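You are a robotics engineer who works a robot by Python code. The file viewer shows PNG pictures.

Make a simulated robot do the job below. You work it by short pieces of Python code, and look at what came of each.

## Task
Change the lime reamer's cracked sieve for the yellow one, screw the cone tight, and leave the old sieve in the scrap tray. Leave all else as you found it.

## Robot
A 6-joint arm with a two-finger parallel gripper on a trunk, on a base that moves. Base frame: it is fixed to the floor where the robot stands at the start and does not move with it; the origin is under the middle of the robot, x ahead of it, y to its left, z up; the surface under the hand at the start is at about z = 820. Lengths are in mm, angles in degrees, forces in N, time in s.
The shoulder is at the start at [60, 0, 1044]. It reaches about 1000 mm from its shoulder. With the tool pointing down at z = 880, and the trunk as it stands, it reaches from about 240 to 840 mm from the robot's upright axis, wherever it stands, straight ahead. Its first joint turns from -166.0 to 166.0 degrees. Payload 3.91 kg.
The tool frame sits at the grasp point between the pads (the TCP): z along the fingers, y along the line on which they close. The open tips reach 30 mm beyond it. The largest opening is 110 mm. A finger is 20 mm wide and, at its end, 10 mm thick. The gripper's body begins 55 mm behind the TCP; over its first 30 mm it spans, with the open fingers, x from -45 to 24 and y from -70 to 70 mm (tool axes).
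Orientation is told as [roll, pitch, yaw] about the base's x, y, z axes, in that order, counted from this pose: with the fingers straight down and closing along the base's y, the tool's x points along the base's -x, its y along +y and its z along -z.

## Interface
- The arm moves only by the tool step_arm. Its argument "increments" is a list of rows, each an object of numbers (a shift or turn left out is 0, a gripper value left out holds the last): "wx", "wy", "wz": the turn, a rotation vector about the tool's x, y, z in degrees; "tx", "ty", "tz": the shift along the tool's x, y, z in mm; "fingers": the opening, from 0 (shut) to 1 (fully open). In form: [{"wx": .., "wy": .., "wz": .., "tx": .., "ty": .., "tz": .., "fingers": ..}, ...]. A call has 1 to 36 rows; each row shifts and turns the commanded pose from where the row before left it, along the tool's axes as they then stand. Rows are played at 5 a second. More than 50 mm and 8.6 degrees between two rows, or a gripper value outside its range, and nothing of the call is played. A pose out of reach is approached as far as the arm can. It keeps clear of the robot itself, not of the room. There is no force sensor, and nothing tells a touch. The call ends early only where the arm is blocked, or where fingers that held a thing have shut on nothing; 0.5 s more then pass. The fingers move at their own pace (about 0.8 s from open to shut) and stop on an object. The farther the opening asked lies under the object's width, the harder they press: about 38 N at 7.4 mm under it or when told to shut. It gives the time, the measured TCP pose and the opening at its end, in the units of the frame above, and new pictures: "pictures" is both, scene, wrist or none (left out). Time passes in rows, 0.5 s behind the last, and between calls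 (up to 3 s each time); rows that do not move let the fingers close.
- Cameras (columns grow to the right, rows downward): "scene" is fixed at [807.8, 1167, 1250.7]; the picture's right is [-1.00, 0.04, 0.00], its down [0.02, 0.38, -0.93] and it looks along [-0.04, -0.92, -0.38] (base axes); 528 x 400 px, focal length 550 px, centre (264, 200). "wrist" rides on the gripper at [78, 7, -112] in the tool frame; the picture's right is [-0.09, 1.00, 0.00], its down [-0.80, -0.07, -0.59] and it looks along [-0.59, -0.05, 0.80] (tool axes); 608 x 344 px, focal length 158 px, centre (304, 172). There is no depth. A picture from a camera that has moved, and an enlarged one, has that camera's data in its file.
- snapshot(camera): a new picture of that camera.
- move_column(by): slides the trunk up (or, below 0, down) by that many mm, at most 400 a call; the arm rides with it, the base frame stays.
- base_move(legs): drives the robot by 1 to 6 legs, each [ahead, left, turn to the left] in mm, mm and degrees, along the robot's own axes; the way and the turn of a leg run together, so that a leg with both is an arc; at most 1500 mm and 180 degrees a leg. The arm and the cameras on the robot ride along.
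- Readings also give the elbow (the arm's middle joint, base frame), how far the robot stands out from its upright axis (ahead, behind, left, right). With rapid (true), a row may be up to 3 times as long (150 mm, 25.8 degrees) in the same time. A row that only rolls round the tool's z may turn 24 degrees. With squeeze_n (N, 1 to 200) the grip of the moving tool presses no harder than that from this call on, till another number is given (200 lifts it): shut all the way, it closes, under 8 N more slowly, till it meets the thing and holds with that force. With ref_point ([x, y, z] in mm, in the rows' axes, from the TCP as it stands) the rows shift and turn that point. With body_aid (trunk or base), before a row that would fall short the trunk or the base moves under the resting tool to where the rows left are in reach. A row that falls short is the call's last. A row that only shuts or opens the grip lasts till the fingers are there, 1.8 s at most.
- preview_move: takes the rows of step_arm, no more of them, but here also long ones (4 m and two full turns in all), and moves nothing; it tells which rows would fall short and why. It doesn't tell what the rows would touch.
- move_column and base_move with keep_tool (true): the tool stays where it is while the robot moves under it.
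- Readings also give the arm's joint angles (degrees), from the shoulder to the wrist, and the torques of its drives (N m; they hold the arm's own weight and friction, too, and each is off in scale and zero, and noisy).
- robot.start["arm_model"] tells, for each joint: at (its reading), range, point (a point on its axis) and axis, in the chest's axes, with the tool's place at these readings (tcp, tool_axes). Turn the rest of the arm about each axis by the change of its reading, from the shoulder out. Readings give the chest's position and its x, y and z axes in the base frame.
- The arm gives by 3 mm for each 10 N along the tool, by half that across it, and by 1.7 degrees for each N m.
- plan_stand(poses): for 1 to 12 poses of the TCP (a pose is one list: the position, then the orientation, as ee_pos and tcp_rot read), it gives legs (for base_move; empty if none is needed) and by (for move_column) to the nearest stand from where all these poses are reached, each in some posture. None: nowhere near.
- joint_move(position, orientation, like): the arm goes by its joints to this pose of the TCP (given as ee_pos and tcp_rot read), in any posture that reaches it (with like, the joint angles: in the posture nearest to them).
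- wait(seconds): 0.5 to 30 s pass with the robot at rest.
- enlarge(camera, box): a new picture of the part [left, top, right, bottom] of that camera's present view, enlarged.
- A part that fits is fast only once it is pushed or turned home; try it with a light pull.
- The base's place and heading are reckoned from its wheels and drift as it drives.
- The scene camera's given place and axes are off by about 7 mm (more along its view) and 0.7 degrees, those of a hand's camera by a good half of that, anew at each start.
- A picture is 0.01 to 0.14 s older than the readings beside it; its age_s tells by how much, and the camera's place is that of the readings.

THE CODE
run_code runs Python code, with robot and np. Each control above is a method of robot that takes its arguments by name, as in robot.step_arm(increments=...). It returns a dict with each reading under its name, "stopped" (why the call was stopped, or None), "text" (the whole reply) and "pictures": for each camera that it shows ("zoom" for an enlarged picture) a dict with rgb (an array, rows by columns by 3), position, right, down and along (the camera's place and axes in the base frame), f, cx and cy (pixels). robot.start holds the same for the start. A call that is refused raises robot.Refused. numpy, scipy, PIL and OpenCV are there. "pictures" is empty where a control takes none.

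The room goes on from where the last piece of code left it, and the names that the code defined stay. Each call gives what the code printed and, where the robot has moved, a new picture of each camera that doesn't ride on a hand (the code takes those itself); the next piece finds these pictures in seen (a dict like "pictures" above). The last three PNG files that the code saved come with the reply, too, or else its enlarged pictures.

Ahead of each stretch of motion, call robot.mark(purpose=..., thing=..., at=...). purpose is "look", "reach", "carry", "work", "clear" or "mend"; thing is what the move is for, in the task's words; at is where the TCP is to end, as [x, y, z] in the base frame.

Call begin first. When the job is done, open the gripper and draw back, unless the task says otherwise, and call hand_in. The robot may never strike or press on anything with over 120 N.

Request:
begin()

```text
The code runs in /workdir/runs/start0.
t: 0.0
ee_pos: [478.3, -160.9, 1100.4]
tcp_rot: [0.1, -0.1, 0.0]
gripper_width: 110.0
joint angles: [12.7, 22.0, 0.0, 85.5, 0.0, 72.5, -12.7]
joint torques: [0.15, -13.15, 0.52, -7.4, -0.93, -0.04, 0.01]
elbow: [171.4, -24.0, 1460.2]
trunk travel left (down, up): [-459.0, 81.0]
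robot x, y, heading: [0.7, -4.3, 0.4]
stands out: [539.0, 280.0, 280.0, 280.0]
chest position: [0.4, -0.2, 1043.2]
chest axes: [[1.0, 0.0, -0.0008], [0.0, 1.0, 0.0004], [0.0008, -0.0004, 1.0]]
at 0 s; pictures: scene
```

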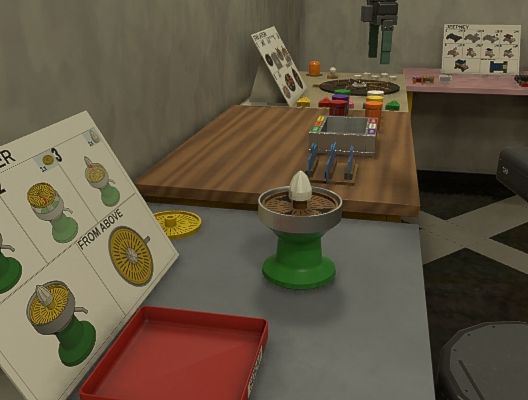

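```python
from PIL import Image
import json
print({k:v for k,v in robot.start.items() if k not in ('pictures',)})
def save(p,name,scale=1):
    im=Image.fromarray(np.asarray(p['rgb']).astype(np.uint8))
    if scale!=1: im=im.resize((int(im.width*scale),int(im.height*scale)),Image.LANCZOS)
    im.save(name)
r=robot.snapshot(camera='wrist'); w0=r['pictures']['wrist']; save(w0,'w0.png',2)
print({k:v for k,v in w0.items() if k!='rgb'})
r=robot.enlarge(camera='scene',box=[0,100,200,400]); z=r['pictures']['zoom']; save(z,'z0.png'); print(z['rgb'].shape)
r=robot.enlarge(camera='scene',box=[240,160,360,300]); z1=r['pictures']['zoom']; save(z1,'z1.png'); print(z1['rgb'].shape)
print({k:v for k,v in z1.items() if k!='rgb'})
```

```text
{'stopped': None, 'text': 't: 0.0\nee_pos: [478.3, -160.9, 1100.4]\ntcp_rot: [0.1, -0.1, 0.0]\ngripper_width: 110.0\njoint angles: [12.7, 22.0, 0.0, 85.5, 0.0, 72.5, -12.7]\njoint torques: [0.15, -13.15, 0.52, -7.4, -0.93, -0.04, 0.01]\nelbow: [171.4, -24.0, 1460.2]\ntrunk travel left (down, up): [-459.0, 81.0]\nrobot x, y, heading: [0.7, -4.3, 0.4]\nstands out: [539.0, 280.0, 280.0, 280.0]\nchest position: [0.4, -0.2, 1043.2]\nchest axes: [[1.0, 0.0, -0.0008], [0.0, 1.0, 0.0004], [0.0008, -0.0004, 1.0]]', 't': 0.0, 'ee_pos': [478.3, -160.9, 1100.4], 'tcp_rot': [0.1, -0.1, 0.0], 'gripper_width': 110.0, 'joint angles': [12.7, 22.0, 0.0, 85.5, 0.0, 72.5, -12.7], 'joint torques': [0.15, -13.15, 0.52, -7.4, -0.93, -0.04, 0.01], 'elbow': [171.4, -24.0, 1460.2], 'trunk travel left (down, up)': [-459.0, 81.0], 'robot x, y, heading': [0.7, -4.3, 0.4], 'stands out': [539.0, 280.0, 280.0, 280.0], 'chest position': [0.4, -0.2, 1043.2], 'chest axes': [[1.0, 0.0, -0.0008], [0.0, 1.0, 0.0004], [0.0008, -0.0004, 1.0]], 'arm_model': {'at': [12.73, 22.01, 0.0, 85.45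, 0.0, 72.54, -12.72], 'range': [[-164.0, 164.0], [-84.0, 118.0], [0.0, 0.0], [2.0, 152.0], [-164.0, 164.0], [-115.0, 115.0], [-172.0, 172.0]], 'point': [[59.3, 0.3, -179.8], [59.2, 0.4, 0.2], [106.3, -10.2, 119.8], [170.9, -24.8, 417.7], [263.5, -45.7, 335.5], [477.0, -160.7, 262.2], [477.0, -160.7, 192.2]], 'axis': [[0.0008, -0.0004, -1.0], [0.2203, 0.9754, -0.0002], [0.0, 0.0, 0.0], [0.2203, 0.9754, -0.0002], [0.9307, -0.2103, -0.2993], [0.2203, 0.9754, -0.0003], [0.0007, -0.0004, -1.0]], 'slides': [False, False, False, False, False, False, False], 'tcp': [477.1, -160.8, 57.2], 'tool_axes': [[-1.0, 0.0001, -0.0007], [0.0001, 1.0, -0.0004], [0.0007, -0.0004, -1.0]]}}
{'position': array([ 400.7, -155.1, 1212.2]), 'right': array([ 8.840e-02,  9.961e-01, -2.000e-04]), 'down': array([ 0.8011, -0.0709,  0.5943]), 'along': array([ 0.592 , -0.0527, -0.8042]), 'f': 157.6, 'cx': 304.0, 'cy': 172.0, 'age_s': 0.055}
(400, 528, 3)
(400, 528, 3)
{'position': array([ 807.8, 1167. , 1250.7]), 'right': array([-0.9992,  0.0407,  0.    ]), 'down': array([ 0.0155,  0.3794, -0.9251]), 'along': array([-0.0376, -0.9243, -0.3797]), 'f': 1570.0, 'cx': 161.1, 'cy': 114.3, 'age_s': 0.029}
at 0 s; pictures: w0.png, z0.png, z1.png
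```

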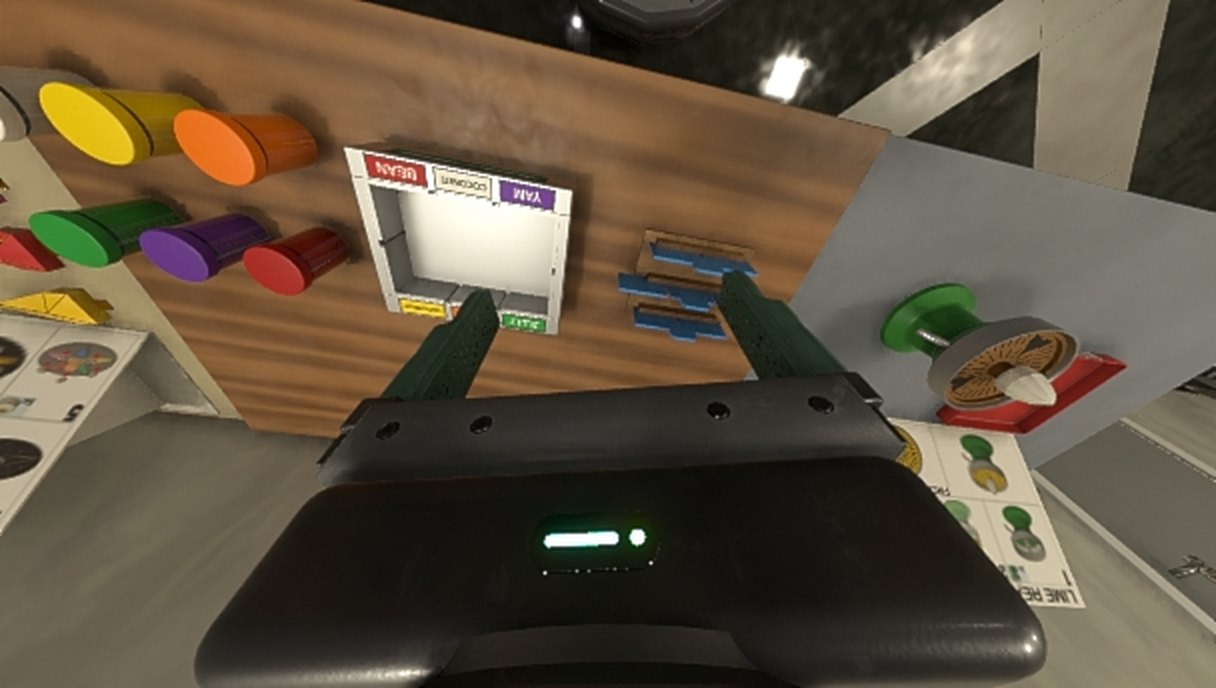

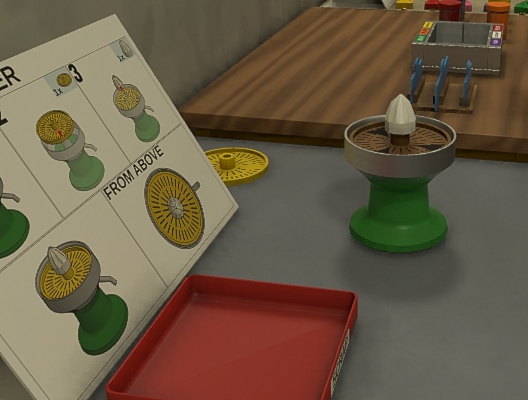

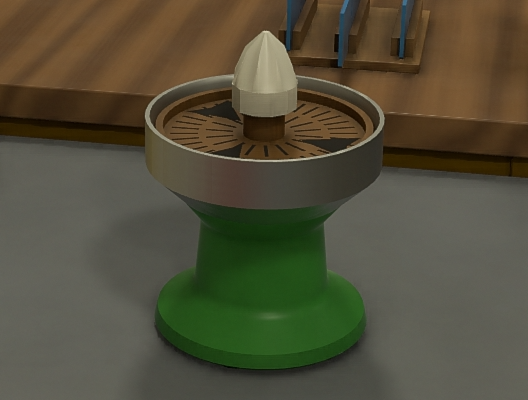

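```python
def zoom(cam,box,name,scale=2):
    r=robot.enlarge(camera=cam,box=box); z=r['pictures']['zoom']; save(z,name,scale); return z
za=zoom('scene',[0,115,132,255],'za.png')
zb=zoom('scene',[140,190,228,256],'zb.png')
zc=zoom('scene',[256,165,344,231],'zc.png')
```

```text
at 0 s; pictures: za.png, zb.png, zc.png
```

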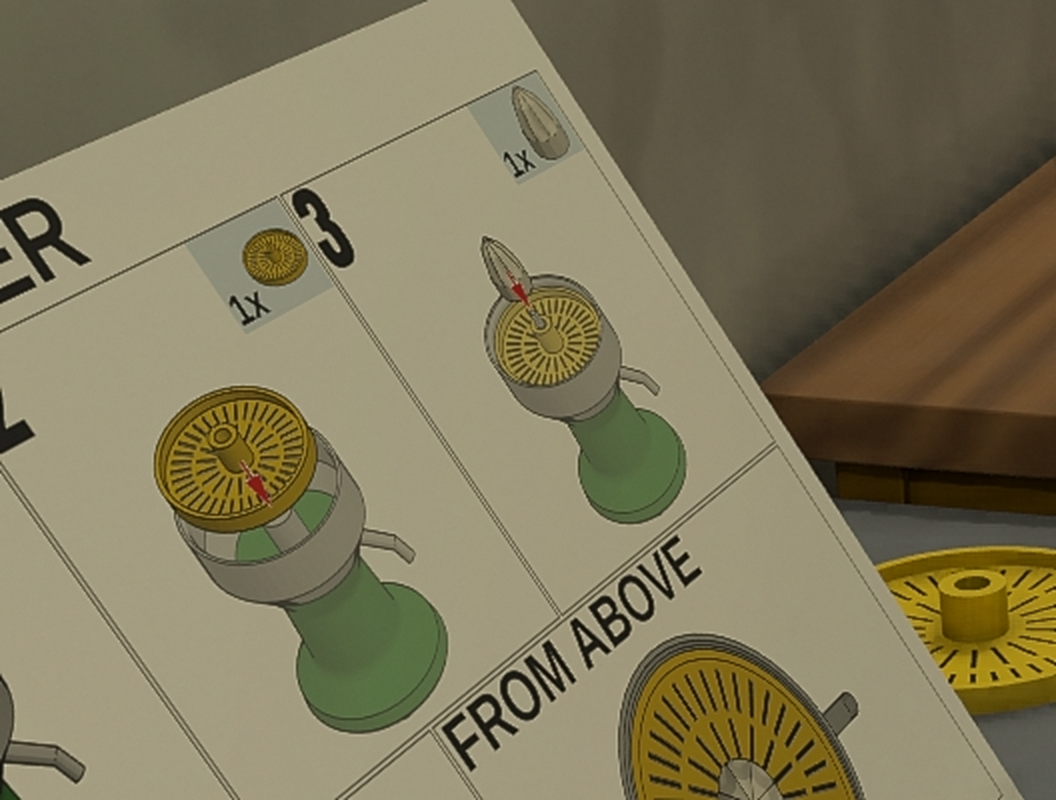

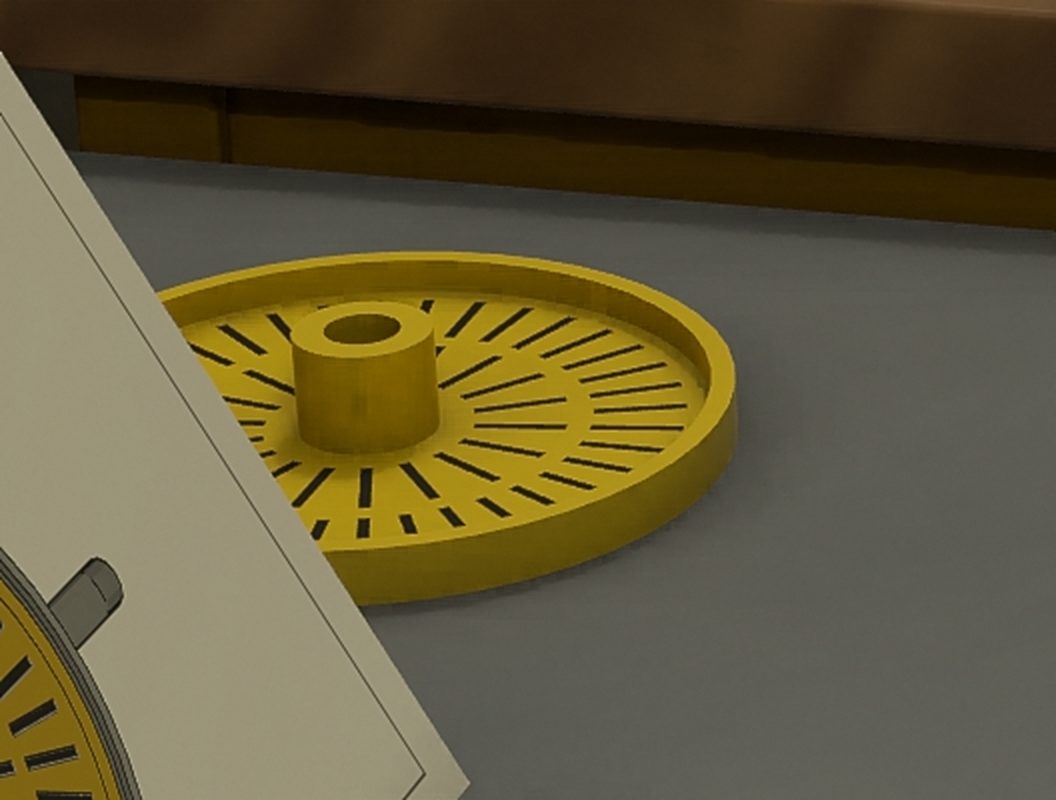

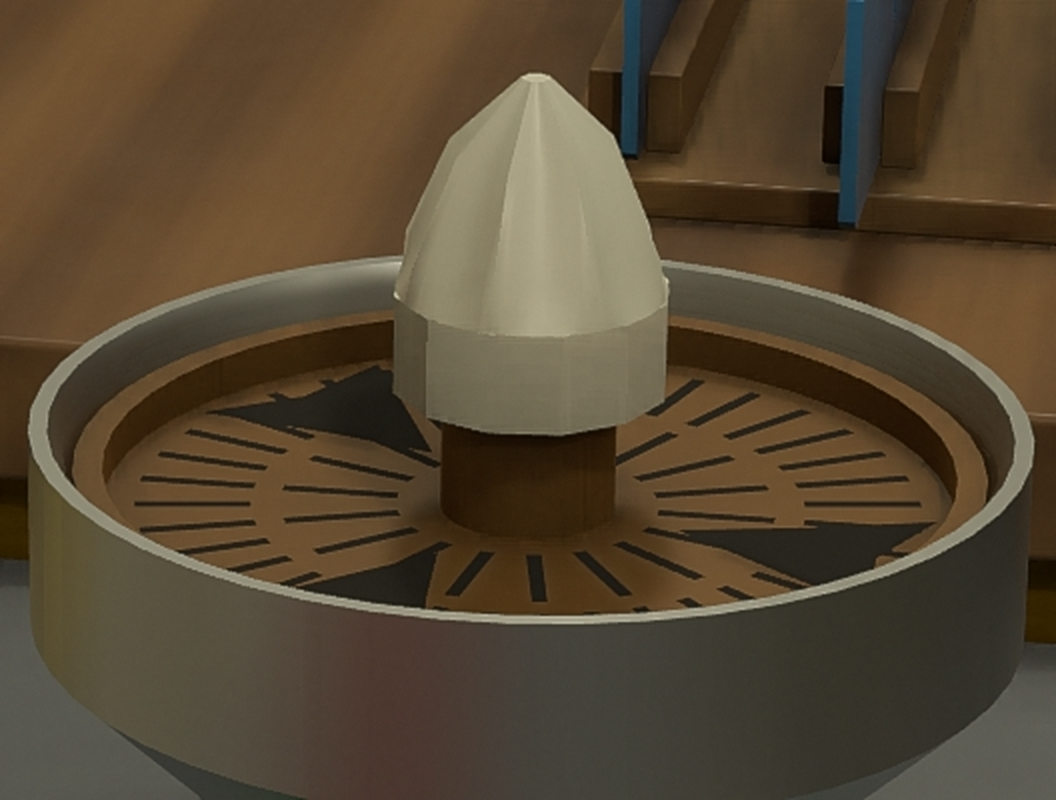

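```python
wa=zoom('wrist',[430,130,570,220],'wa.png')
wb=zoom('wrist',[430,200,570,310],'wb.png')
zd=zoom('scene',[60,280,290,400],'zd.png')
```

```text
at 0 s; pictures: wa.png, wb.png, zd.png
```

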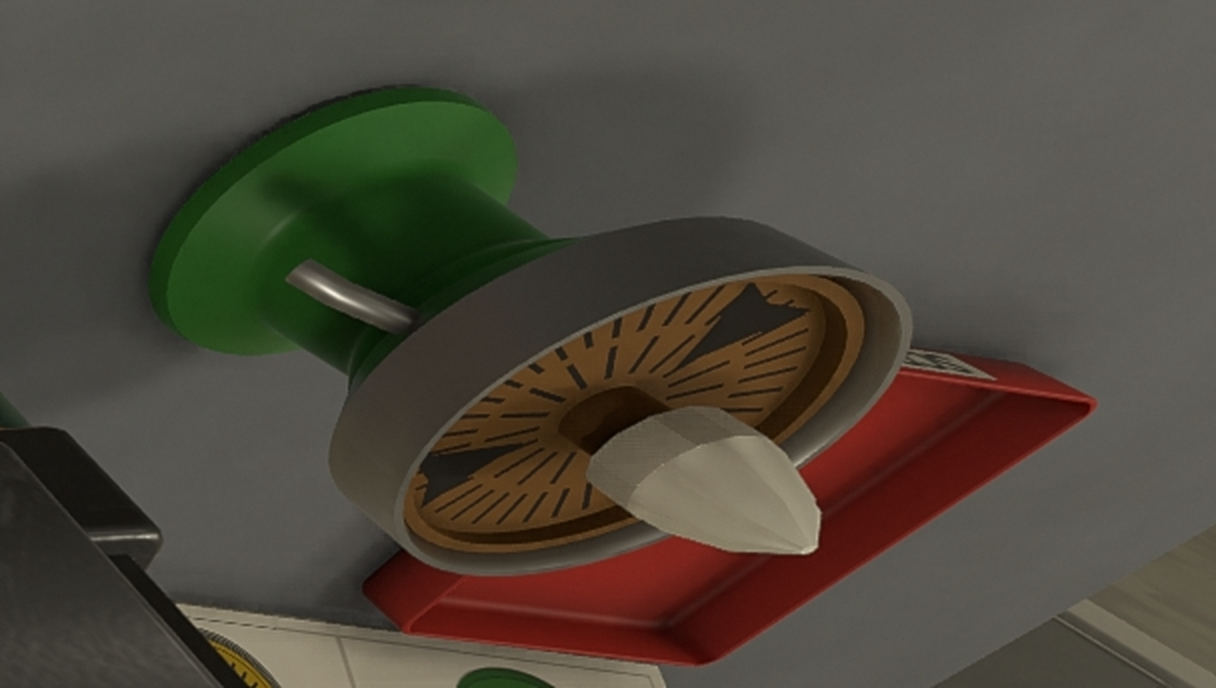

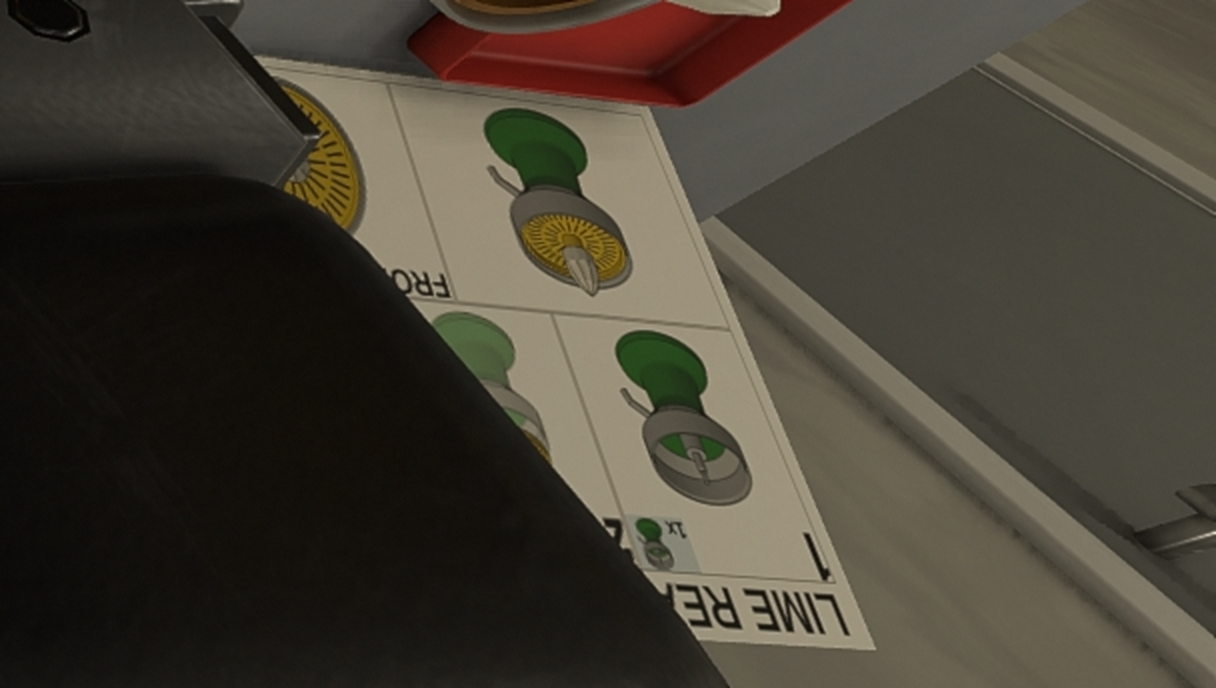

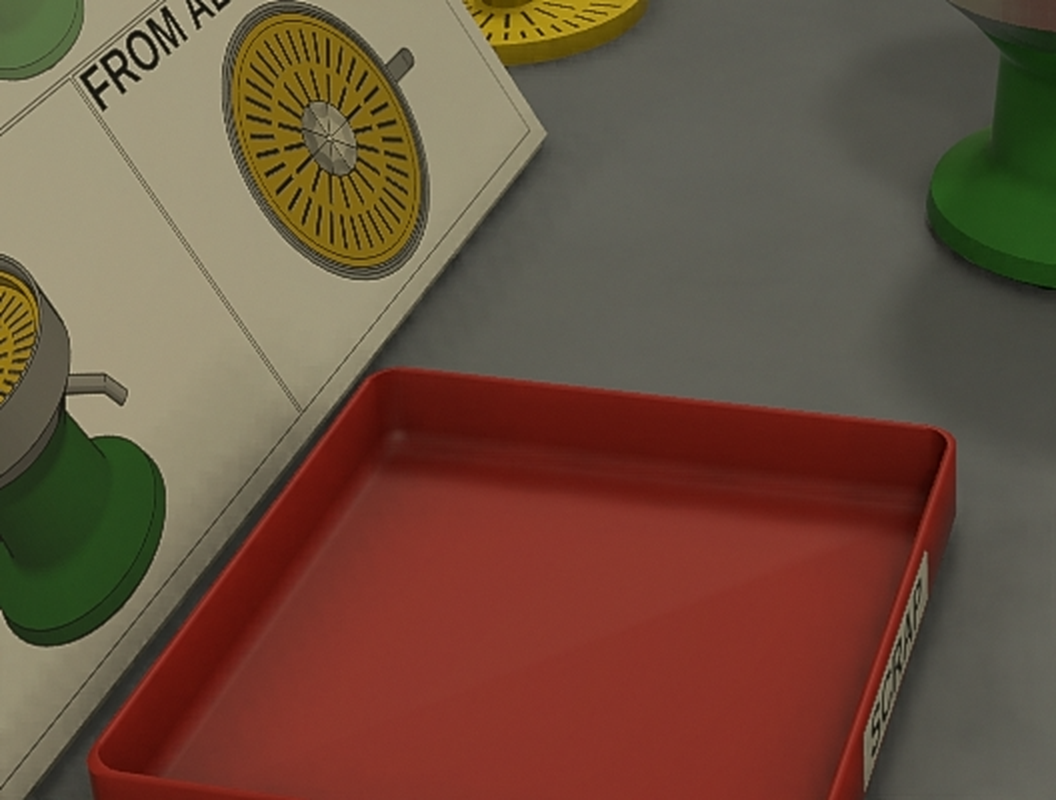

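```python
def ray(p,u,v,s=1):
    u/=s; v/=s
    d=np.array(p['along'])+np.array(p['right'])*(u-p['cx'])/p['f']+np.array(p['down'])*(v-p['cy'])/p['f']
    return np.array(p['position'],float), d/np.linalg.norm(d)
def tri(*rays):
    A=np.zeros((3,3));b=np.zeros(3)
    for o,d in rays:
        M=np.eye(3)-np.outer(d,d);A+=M;b+=M@o
    X=np.linalg.solve(A,b)
    return X,[round(float(np.linalg.norm(np.cross(X-o,d))),2) for o,d in rays]
def onz(r,z):
    o,d=r; return o+d*(z-o[2])/d[2]
def proj(p,X,s=1):
    d=np.asarray(X,float)-np.array(p['position']); zz=d@np.array(p['along'])
    return np.stack([(p['cx']+p['f']*(d@np.array(p['right']))/zz)*s,(p['cy']+p['f']*(d@np.array(p['down']))/zz)*s],-1)
np.set_printoptions(precision=2,suppress=True)
print('tip',tri(ray(zc,535,76,2),ray(wa,808,550,2)))
print('tray corner far-right in scene',tri(ray(zd,385,370,2),ray(wa,405,631,2)))
print('tray corner',tri(ray(zd,93,768,2),ray(wa,710,663,2)))
for p in (za,zb,zc,zd,wa,wb): print(p['f'],p['cx'],p['cy'],p['rgb'].shape)
```

```text
tip (array([716.4 , 333.71, 958.93]), [1.73, 1.73])
tray corner far-right in scene (array([958.37, 472.59, 801.87]), [3.05, 3.05])
tray corner (array([1002.79,  651.35,  801.04]), [2.28, 2.28])
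1570.0 754.3 242.9 (400, 528, 3)
3297.0 744.0 62.0 (400, 528, 3)
3297.0 48.0 212.0 (400, 528, 3)
1261.5 468.3 -59.1 (400, 528, 3)
602.4 -445.2 160.5 (344, 608, 3)
492.9 -308.9 -87.6 (344, 608, 3)
at 0 s; pictures: none, as the robot has not moved
```

```python
from scipy.optimize import least_squares
def fitcirc(obs,x0,fix={}):
    # obs: list of (pic, pts, scale); horizontal circle x,y,z,r
    idx=[i for i in range(4) if i not in fix]
    def full(q):
        x=np.array(x0,float); x[idx]=q
        for k,v in fix.items(): x[k]=v
        return x
    th=np.linspace(0,2*np.pi,1441)
    def res(q):
        x=full(q); C=np.stack([x[0]+x[3]*np.cos(th),x[1]+x[3]*np.sin(th),np.full_like(th,x[2])],-1)
        out=[]
        for p,pts,s in obs:
            P=proj(p,C,s)
            for pt in pts:
                dd=np.linalg.norm(P-pt,axis=1); i=int(np.argmin(dd[:-1])); t=P[i+1]-P[i]; t/=np.linalg.norm(t)
                e=np.array(pt)-P[i]
                out.append((t[0]*e[1]-t[1]*e[0]))
        return np.array(out)
    s=least_squares(res,np.array(x0,float)[idx],diff_step=None,x_scale=1.0)
    return full(s.x), float(np.sqrt(np.mean(s.fun**2)))
rim_s=[(28,425),(60,497),(150,560),(300,603),(520,625),(750,606),(900,563),(1000,503),(1034,445),(990,360),(850,294),(700,264),(390,257),(200,292),(80,348)]
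rim_w=[(394,515),(420,450),(500,383),(600,327),(700,286),(820,266),(890,285),(913,330),(880,405),(480,576),(420,560),(600,560)]
print('rim',fitcirc([(zc,rim_s,2),(wa,rim_w,2)],[716,334,900,68]))
base_w=[(150,275),(180,205),(250,145),(330,103),(420,86)]
base_s=[(156,325),(170,346),(210,364),(260,369),(320,360),(355,343),(366,325)]
print('base',fitcirc([(z1,base_s,1),(wa,base_w,2)],[716,334,775,64]))
```

```text
rim (array([715.44, 334.71, 908.15,  68.34]), 6.433467480079579)
base (array([715.71, 333.04, 776.56,  64.62]), 1.7747945597583814)
at 0 s; pictures: none, as the robot has not moved
```

```python
s0=robot.snapshot(camera='scene')['pictures']['scene']
ZT=776
print('yellow hub top',onz(ray(zb,362,328,2),ZT+20))
print('grey edge scene',onz(ray(s0,416,224),ZT),onz(ray(s0,433,398),ZT))
print('grey edge wrist',onz(ray(w0,890,137,2),ZT),onz(ray(w0,1214,211,2),ZT))
print('wood edge wrist',onz(ray(w0,360,0,2),820),onz(ray(w0,888,130,2),820),onz(ray(w0,790,300,2),820))
print('wood scene',onz(ray(s0,419,206),820),onz(ray(s0,136,184),820))
print('tray',[onz(ray(zd,u,v,2),801) for u,v in [(378,366),(957,428),(85,772)]], onz(ray(wa,1098,403,2),801))
print('sheet bottom',onz(ray(s0,179,258),ZT), onz(ray(wb,650,107,2),ZT))
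ze=zoom('scene',[278,168,322,216],'ze.png',2)
zf=zoom('scene',[100,220,165,290],'zf.png',2)
zg=zoom('scene',[380,130,528,400],'zg.png',2)
```

```text
yellow hub top [956.47 143.04 796.  ]
grey edge scene [453.77 154.03 776.  ] [581.9 651.  776. ]
grey edge wrist [453.64 168.05 776.  ] [575.92 627.03 776.  ]
wood edge wrist [ 305.7  -360.04  820.  ] [441.82 130.74 820.  ] [635.51  80.22 820.  ]
wood scene [455.02 162.98 820.  ] [1045.52   13.43  820.  ]
tray [array([958.39, 472.57, 801.  ]), array([774.98, 514.26, 801.  ]), array([1002.13,  654.84,  801.  ])] [827.15 698.66 801.  ]
sheet bottom [925.74 281.38 776.  ] [1043.67  675.62  776.  ]
at 0 s; pictures: ze.png, zf.png, zg.png
```

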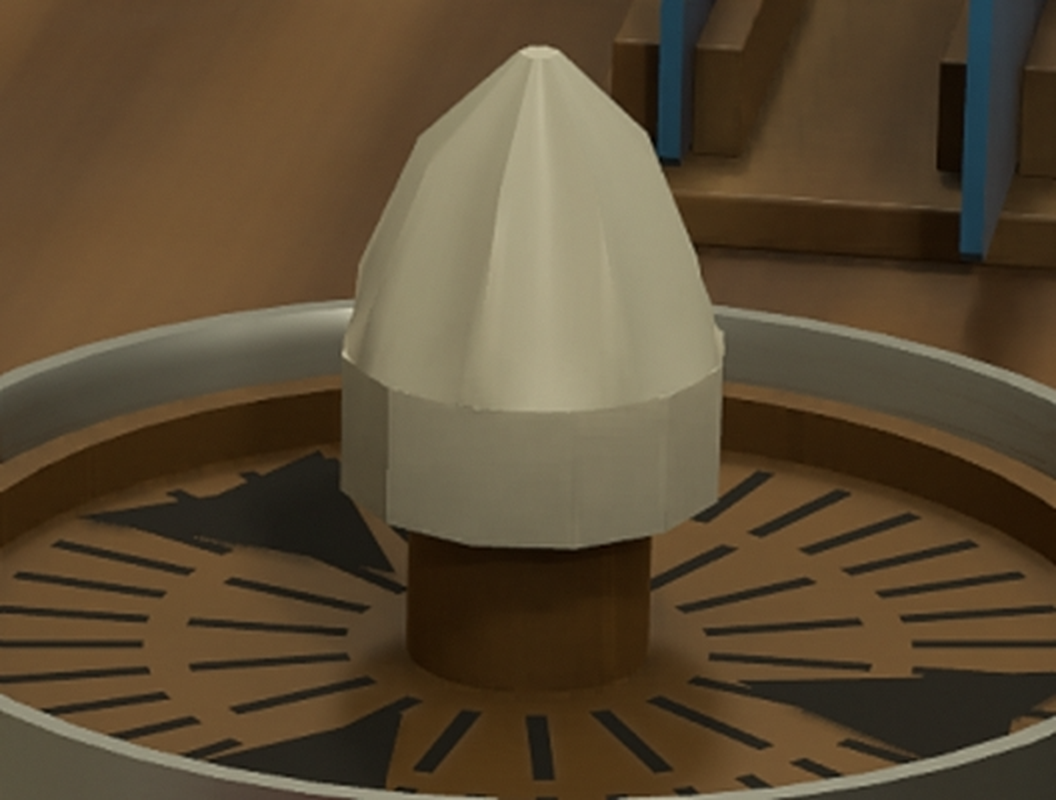

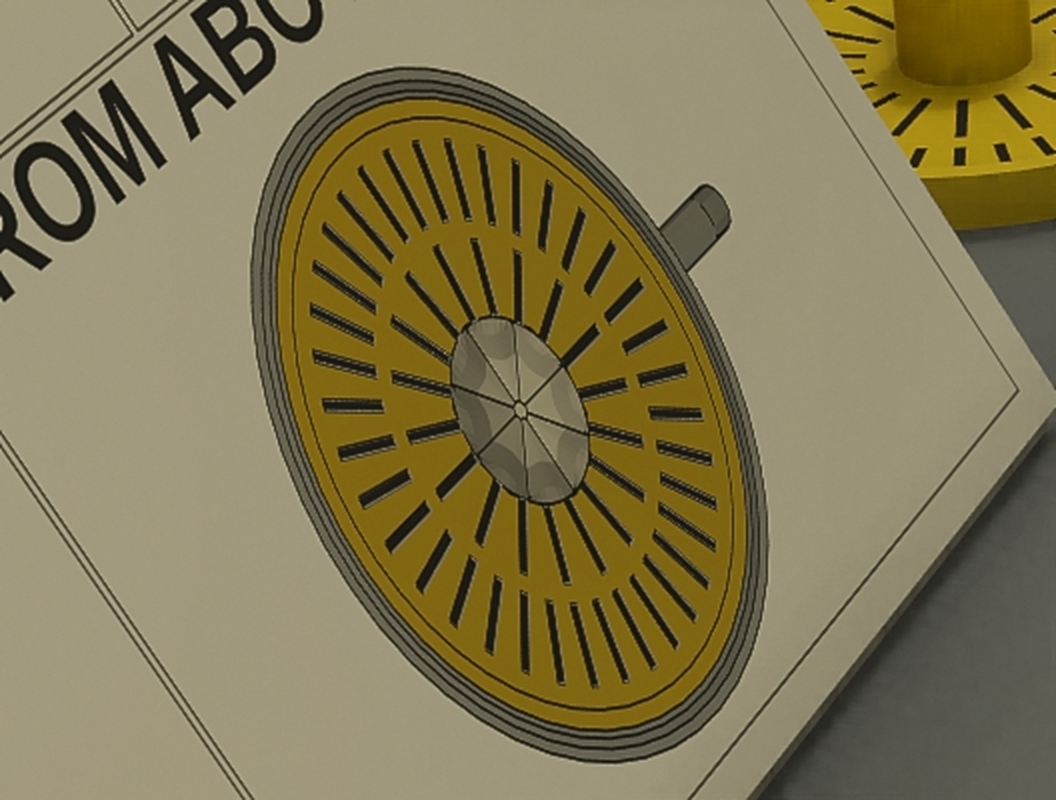

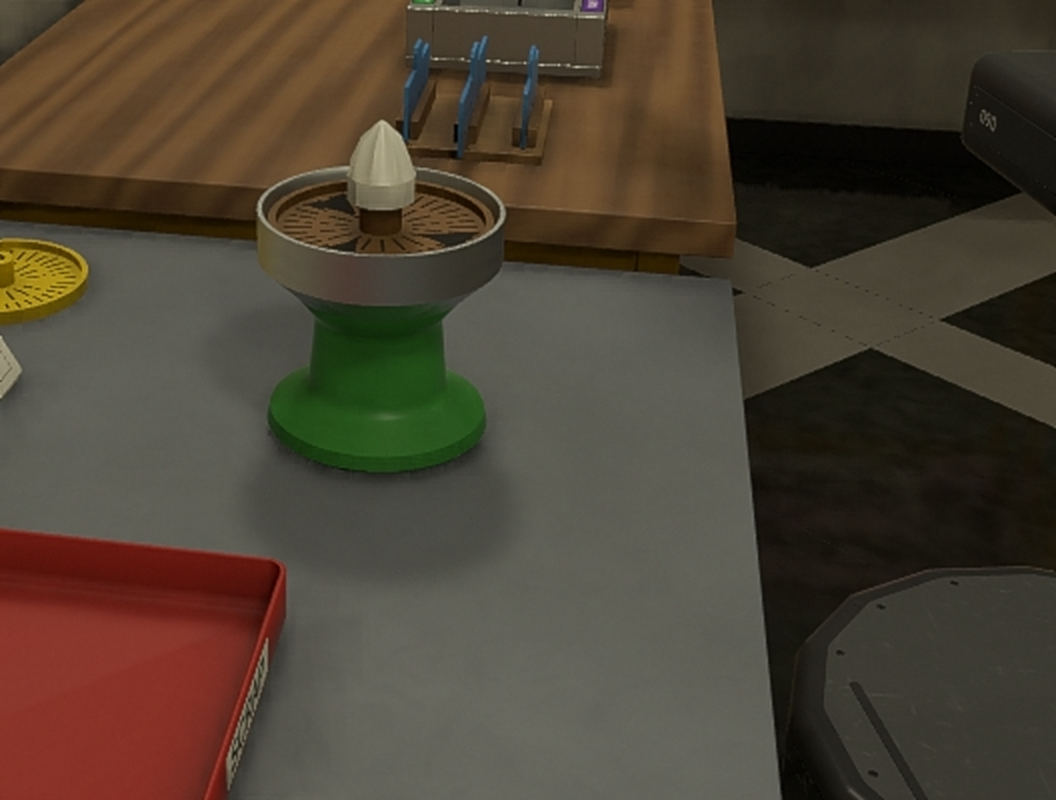

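```python
from scipy.spatial.transform import Rotation as Rot, Slerp
R0=np.diag([-1.,1,-1])
def Rof(rpy): return Rot.from_euler('xyz',rpy,degrees=True).as_matrix()@R0
poses=[[716,334,945,0,0,-8],[716,334,1020,0,0,-8],[956,143,810,0,0,-15],[956,143,900,0,0,-15],[885,585,815,0,0,-15],[700,200,808,0,0,-15]]
r=robot.plan_stand(poses=poses); print(r['text'])
AM=robot.start['arm_model']
def fk(q):
    R=np.eye(3); t=np.zeros(3)
    for i in range(7):
        ax=np.array(AM['axis'][i]); 
        if np.linalg.norm(ax)<.5: continue
        Ri=Rot.from_rotvec(ax/np.linalg.norm(ax)*np.radians(q[i]-AM['at'][i])).as_matrix(); p=np.array(AM['point'][i])
        t=t+R@(p-Ri@p); R=R@Ri
    return R@np.array(AM['tcp'])+t, R@np.array(AM['tool_axes']).T
def ik(p,R,q0=None):
    q0=np.array(AM['at'] if q0 is None else q0,float)
    def f(q):
        a,b=fk(q); return np.r_[a-p,200*Rot.from_matrix(b@R.T).as_rotvec(),q[2]]
    s=least_squares(f,q0); return s.x,np.linalg.norm(s.fun)
for d in (500,700,780,800,820,840,860):
    for z in (-233,-130,-30):
        print(d,z,*ik(np.array([d,0,z]),R0))
```

```text
legs: [[300.0, 450.0, 0.0]]
by: 0.0
500 -233 [-8.45 50.97 -0.   99.57  0.06 29.5   8.4 ] 1.0131108254472674e-09
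500 -130 [-8.44 37.88  0.   98.62  0.04 43.54  8.42] 5.593535348265583e-13
500 -30 [-8.43 27.55  0.   93.76  0.04 58.73  8.42] 2.993847373580735e-13
700 -233 [-5.8  66.04  0.   59.26  0.03 54.73  5.79] 3.331582699353301e-13
700 -130 [-5.79 57.21 -0.   58.35  0.03 64.47  5.79] 1.5940940293334454e-10
700 -30 [-5.79 50.67 -0.   53.53  0.03 75.84  5.79] 8.950775462022945e-12
780 -233 [-5.15 75.65 -0.   36.78  0.03 67.61  5.15] 2.1751642973376408e-13
780 -130 [-5.15 67.96 -0.   35.65  0.03 76.43  5.15] 1.7980107847516714e-13
780 -30 [-5.15 63.01  0.   29.44  0.03 87.59  5.15] 3.4878194236296863e-13
800 -233 [-5.01 78.82  0.   29.58  0.03 71.64  5.01] 1.9909118379402712e-11
800 -130 [-5.01 71.41  0.   28.31  0.03 80.32  5.01] 1.1093732162089926e-12
800 -30 [-5.01 67.11 -0.   21.12  0.03 91.8   5.01] 9.096934064538192e-12
820 -233 [-4.88 82.61 -0.   21.04  0.03 76.39  4.88] 3.675535055259974e-13
820 -130 [-4.88 75.53  0.   19.51  0.03 85.    4.88] 3.5063995999753626e-10
820 -30 [-4.87 72.38  0.   10.25  0.03 97.41  4.88] 7.95371952356306e-14
840 -233 [-4.76 87.66 -0.    9.78  0.03 82.6   4.76] 2.4288178851925095e-12
840 -130 [-4.75 81.1   0.    7.56  0.03 91.38  4.76] 4.1751114709475695e-12
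840 -30 [ -4.75  84.    -0.   -14.55   0.02 110.43   4.76] 0.8034200029441283
860 -233 [ -4.65  98.7   -0.   -14.55   0.01  95.56   4.65] 1.6126749938743872
860 -130 [ -4.66  91.3   -0.   -14.54  -0.   102.53   4.66] 3.7095639786652392
860 -30 [ -4.72  84.17  -0.   -14.53  -0.08 107.43   4.69] 14.585419244015908
at 0 s; pictures: scene
```

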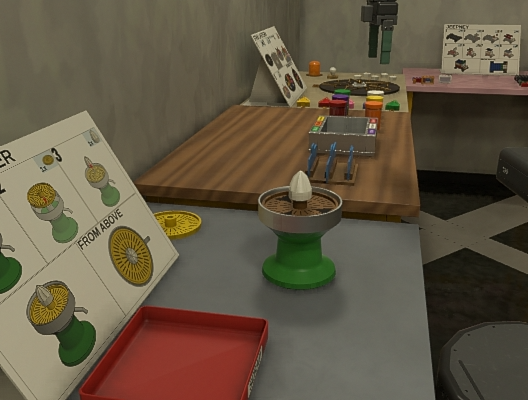

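```python
robot.mark(purpose='reach',thing='cone of the lime reamer',at=[686,243,1100])
r=robot.base_move(legs=[[210,402,0]]); print(r['text']); last=r
w1=robot.snapshot(camera='wrist')['pictures']['wrist']; save(w1,'w1.png',2)
```

```text
t: 2.8
ee_pos: [686.2, 237.7, 1101.7]
tcp_rot: [0.0, 0.1, -0.3]
gripper_width: 110.0
joint angles: [12.7, 22.0, 0.0, 85.5, 0.0, 72.6, -12.7]
joint torques: [0.02, -13.32, 0.36, -7.94, -0.89, 0.06, -0.01]
elbow: [380.3, 375.5, 1459.1]
trunk travel left (down, up): [-459.0, 81.0]
robot x, y, heading: [212.1, 402.2, -0.3]
stands out: [538.0, 280.0, 280.0, 280.0]
chest position: [210.0, 402.0, 1042.7]
chest axes: [[1.0, -0.0049, -0.0006], [0.0049, 1.0, 0.0007], [0.0006, -0.0007, 1.0]]
at 3 s; pictures: scene, w1.png
```

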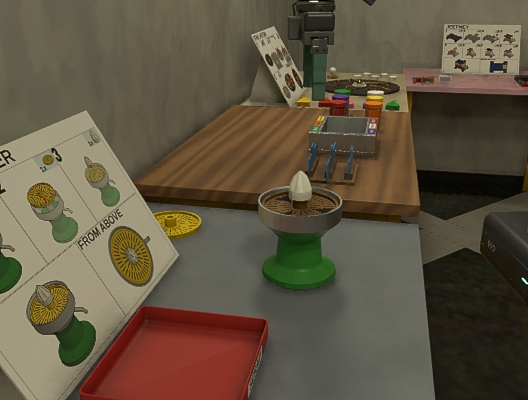

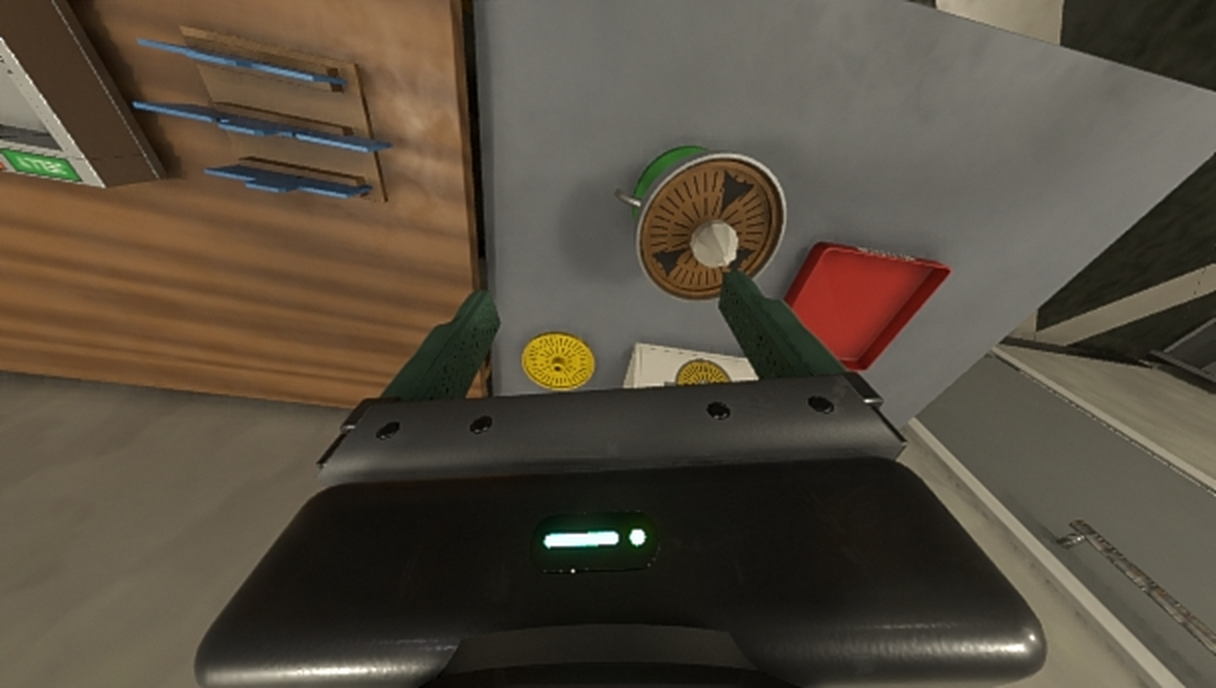

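```python
w1a=zoom('wrist',[290,65,430,155],'w1a.png')
w1b=zoom('wrist',[230,150,332,208],'w1b.png')
s1a=zoom('scene',[272,45,360,111],'s1a.png')
P1=last
```

```text
at 3 s; pictures: w1a.png, w1b.png, s1a.png
```

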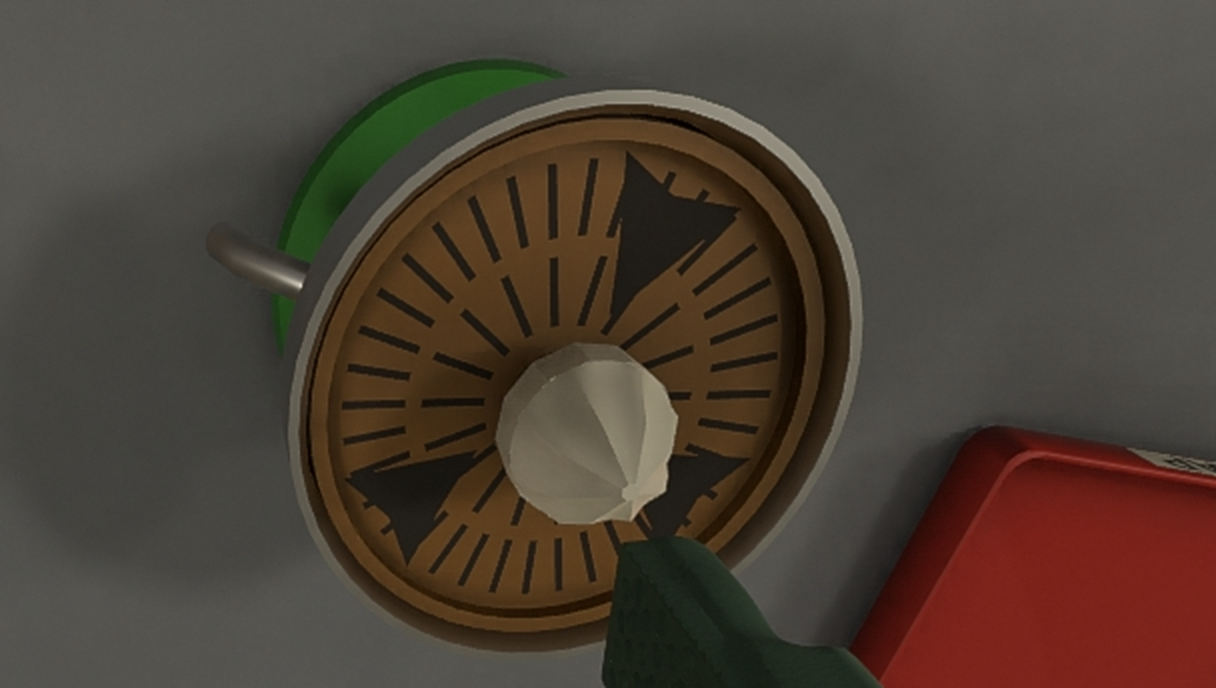

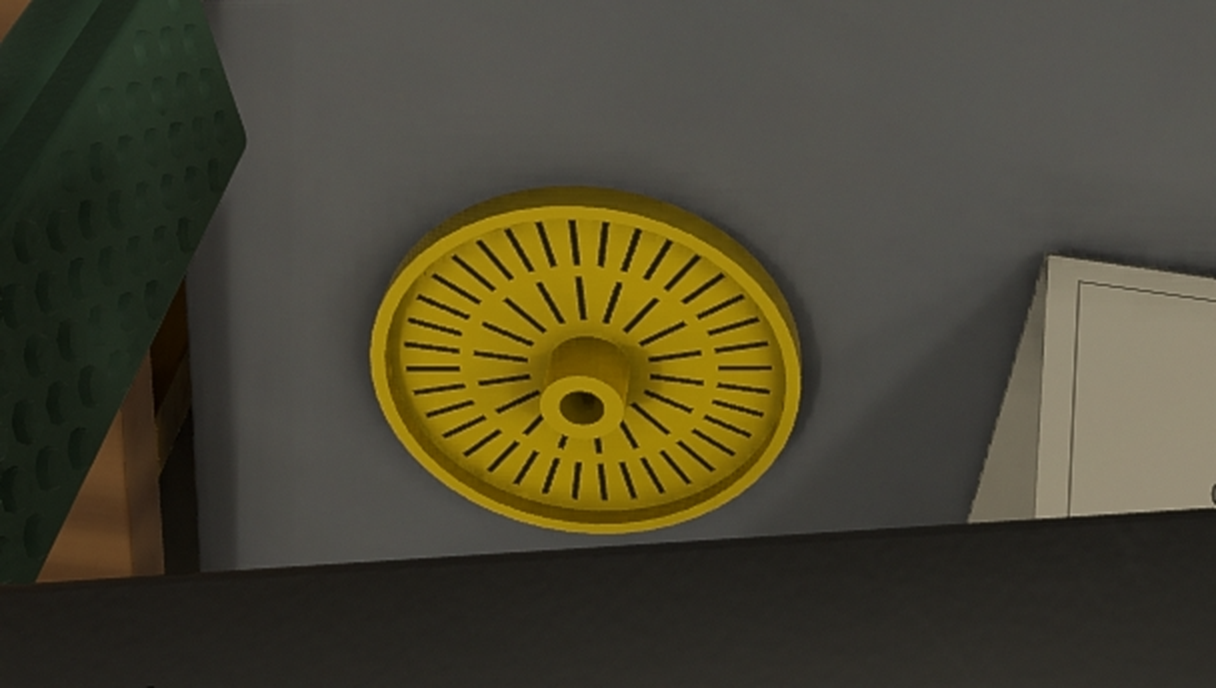

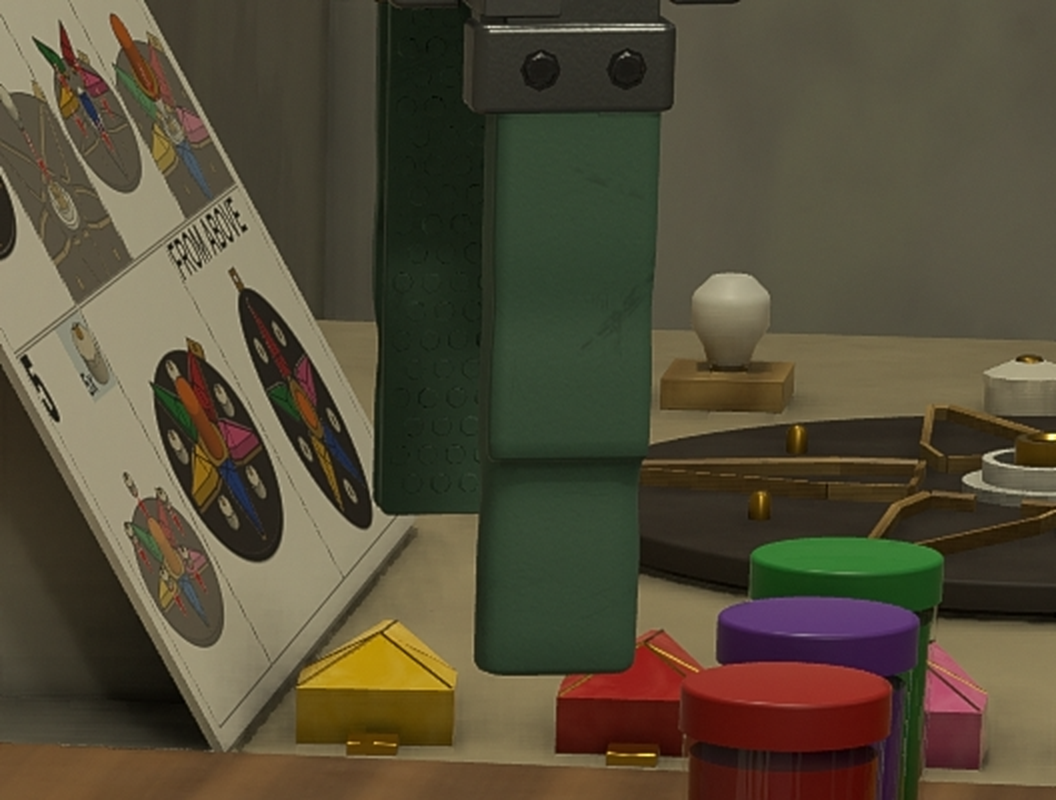

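```python
print('tip',tri(ray(zc,535,76,2),ray(w1a,630,492,2)))
print('tip ww',tri(ray(wa,808,550,2),ray(w1a,630,492,2)))
print('yellow',tri(ray(zb,362,328,2),ray(w1b,582,407,2)))
p=np.array(P1['ee_pos']);R=Rof(P1['tcp_rot'])
for t in ([10,65,30],[-10,65,30],[-10,55,30],[-10,-55,30],[10,-55,30]):
    print(t,proj(s1a,p+R@np.array(t),2))
for t in ([10,55,30],[-10,55,30],[10,65,30]): print(t,proj(w1a,p+R@np.array(t),2))
for t in ([10,-55,30],[-10,-55,30]): print(t,proj(w1b,p+R@np.array(t),2))
w1c=zoom('wrist',[205,130,285,175],'w1c.png')
w1d=zoom('wrist',[335,125,415,170],'w1d.png')
for t in ([10,55,30],[-10,55,30],[10,65,30]): print(t,proj(w1d,p+R@np.array(t),2))
for t in ([10,-55,30],[-10,-55,30],[10,-65,30]): print(t,proj(w1c,p+R@np.array(t),2))
print(R.T@(w1['position']-p),R.T@w1['right'],R.T@w1['down'],R.T@w1['along'])
```

```text
tip (array([715.83, 334.88, 958.61]), [0.81, 0.81])
tip ww (array([717.29, 334.16, 959.37]), [0.97, 0.97])
yellow (array([961.23, 124.62, 790.07]), [3.01, 3.01])
[10, 65, 30] [630.42 620.77]
[-10, 65, 30] [479.65 622.14]
[-10, 55, 30] [470.94 606.76]
[-10, -55, 30] [386.04 456.66]
[10, -55, 30] [519.85 455.55]
[10, 55, 30] [603.18 552.2 ]
[-10, 55, 30] [585.31 689.82]
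[10, 65, 30] [684.23 545.64]
[10, -55, 30] [207.62 -43.81]
[-10, -55, 30] [274.25 155.12]
[10, 55, 30] [370.32 187.85]
[-10, 55, 30] [334.78 461.51]
[10, 65, 30] [531.49 174.8 ]
[10, -55, 30] [642.16 249.8 ]
[-10, -55, 30] [727.54 504.71]
[10, -65, 30] [493.23 261.85]
[  77.53    7.4  -111.36] [-0.09  1.   -0.  ] [-0.8  -0.07 -0.59] [-0.59 -0.05  0.8 ]
at 3 s; pictures: w1c.png, w1d.png
```

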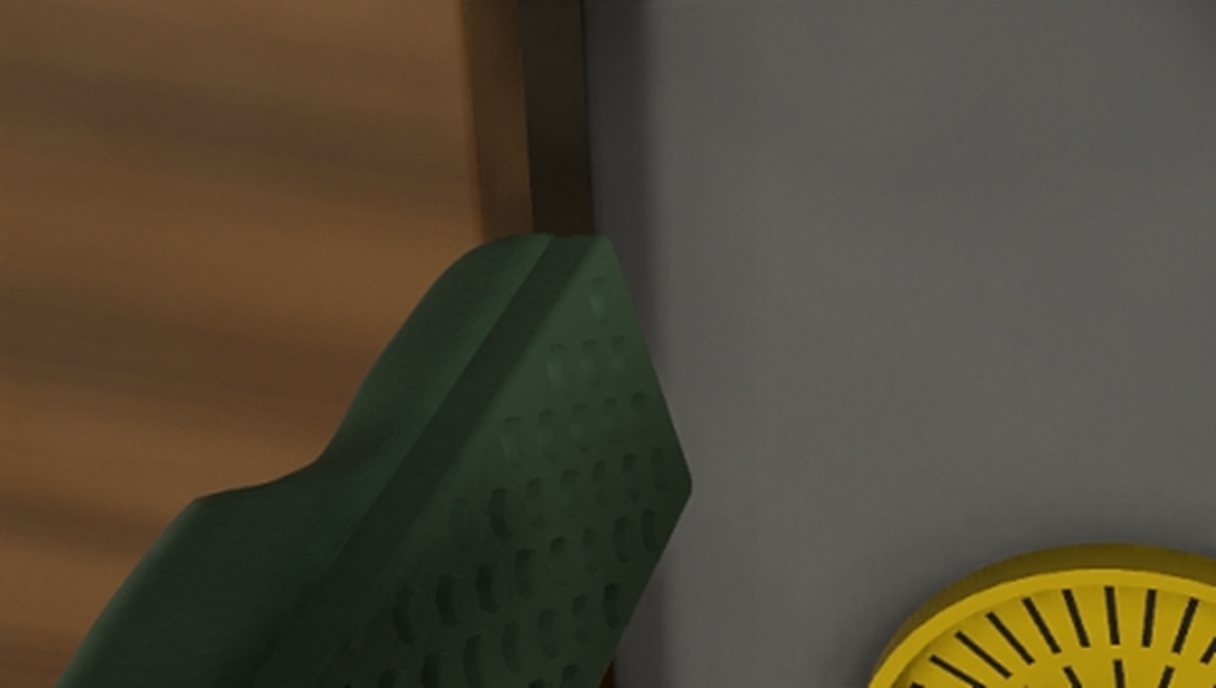

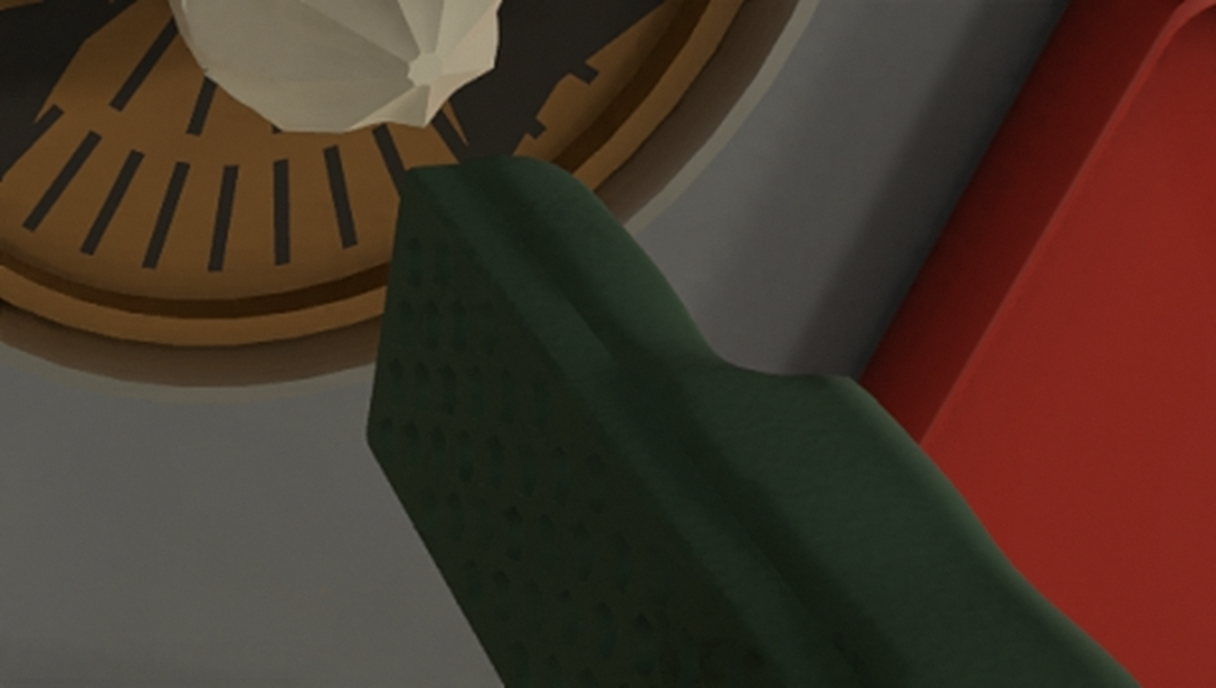

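```python
C=np.array([716.5,334.5])
pts=[onz(ray(w1a,u,v,2),914) for u,v in [(503,400),(530,363),(570,343),(618,346)]]
for a,b in zip(pts,pts[1:]):
    d=b-a; print(a, np.linalg.norm(d), (np.degrees(np.arctan2(d[1],d[0])))%30-30)
print(w1['position'],w1['right'],w1['along'])
class S: pass
S.p=np.array([686.3,238.3,1100.5]); S.R=Rof([0,0.05,-0.28]); S.f=1.0; S.yaw=-0.28
def rows_for(samples):
    # samples: list of (pos,yaw,fingers) absolute
    p=S.p.copy();R=S.R.copy();rows=[]
    for q,yaw,f in samples:
        Rn=Rof([0,0,yaw]); t=R.T@(np.array(q)-p); w=Rot.from_matrix(R.T@Rn).as_rotvec(degrees=True)
        row={k:float(round(v,4)) for k,v in zip(('tx','ty','tz','wx','wy','wz'),np.r_[t,w]) if abs(v)>5e-5}
        if f is not None: row['fingers']=float(f)
        if not row: row={'tx':0.0}
        rows.append(row); p=np.array(q,float);R=Rn
    return rows
LOG=[]
def play(samples,**kw):
    global last
    rows=rows_for(samples)
    r=robot.step_arm(increments=rows,**kw); last=r
    S.p=np.array(samples[-1][0],float); S.yaw=samples[-1][1]; S.R=Rof([0,0,S.yaw])
    LOG.append((S.p.copy(),S.yaw,r))
    print('cmd',S.p,round(S.yaw,1),'| t',r['t'],'pos',r['ee_pos'],'rot',r['tcp_rot'],'w',r['gripper_width'],'stopped',r['stopped'])
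    print('   q',r['joint angles'],'tau',r['joint torques'],'chest',r['chest position'])
    return r
def line(p1,yaw1,n,f=None,p0=None,yaw0=None,ease=True):
    p0=S.p if p0 is None else np.array(p0,float); yaw0=S.yaw if yaw0 is None else yaw0
    w=np.ones(n)
    if ease and n>=4: w[0]=w[-1]=.5
    s=np.cumsum(w)/w.sum()
    return [(p0+(np.array(p1)-p0)*a,yaw0+(yaw1-yaw0)*a,f) for a in s]
sm=line([716.5,334.5,1003],-158.3,20,f=0.55)
print(robot.preview_move(increments=rows_for(sm))['text'])
sm2=[([716.5,334.5,945],-158.3,None)]+[([716.5,334.5,945],-158.3+a,None) for a in (100,200,300,320,325,330)]
print(robot.preview_move(increments=rows_for(sm2))['text'])
```

```text
[708.88 316.34 914.  ] 10.208944085548348 -5.367969406970616
[700.55 322.25 914.  ] 9.922773562251756 -7.389421073455537
[696.74 331.41 914.  ] 11.655005183885383 -8.721416240770466
[ 608.9  245.5 1213.2] [0.09 1.   0.  ] [ 0.59 -0.05 -0.8 ]
every row is in reach
every row is in reach
at 3 s; pictures: scene
```

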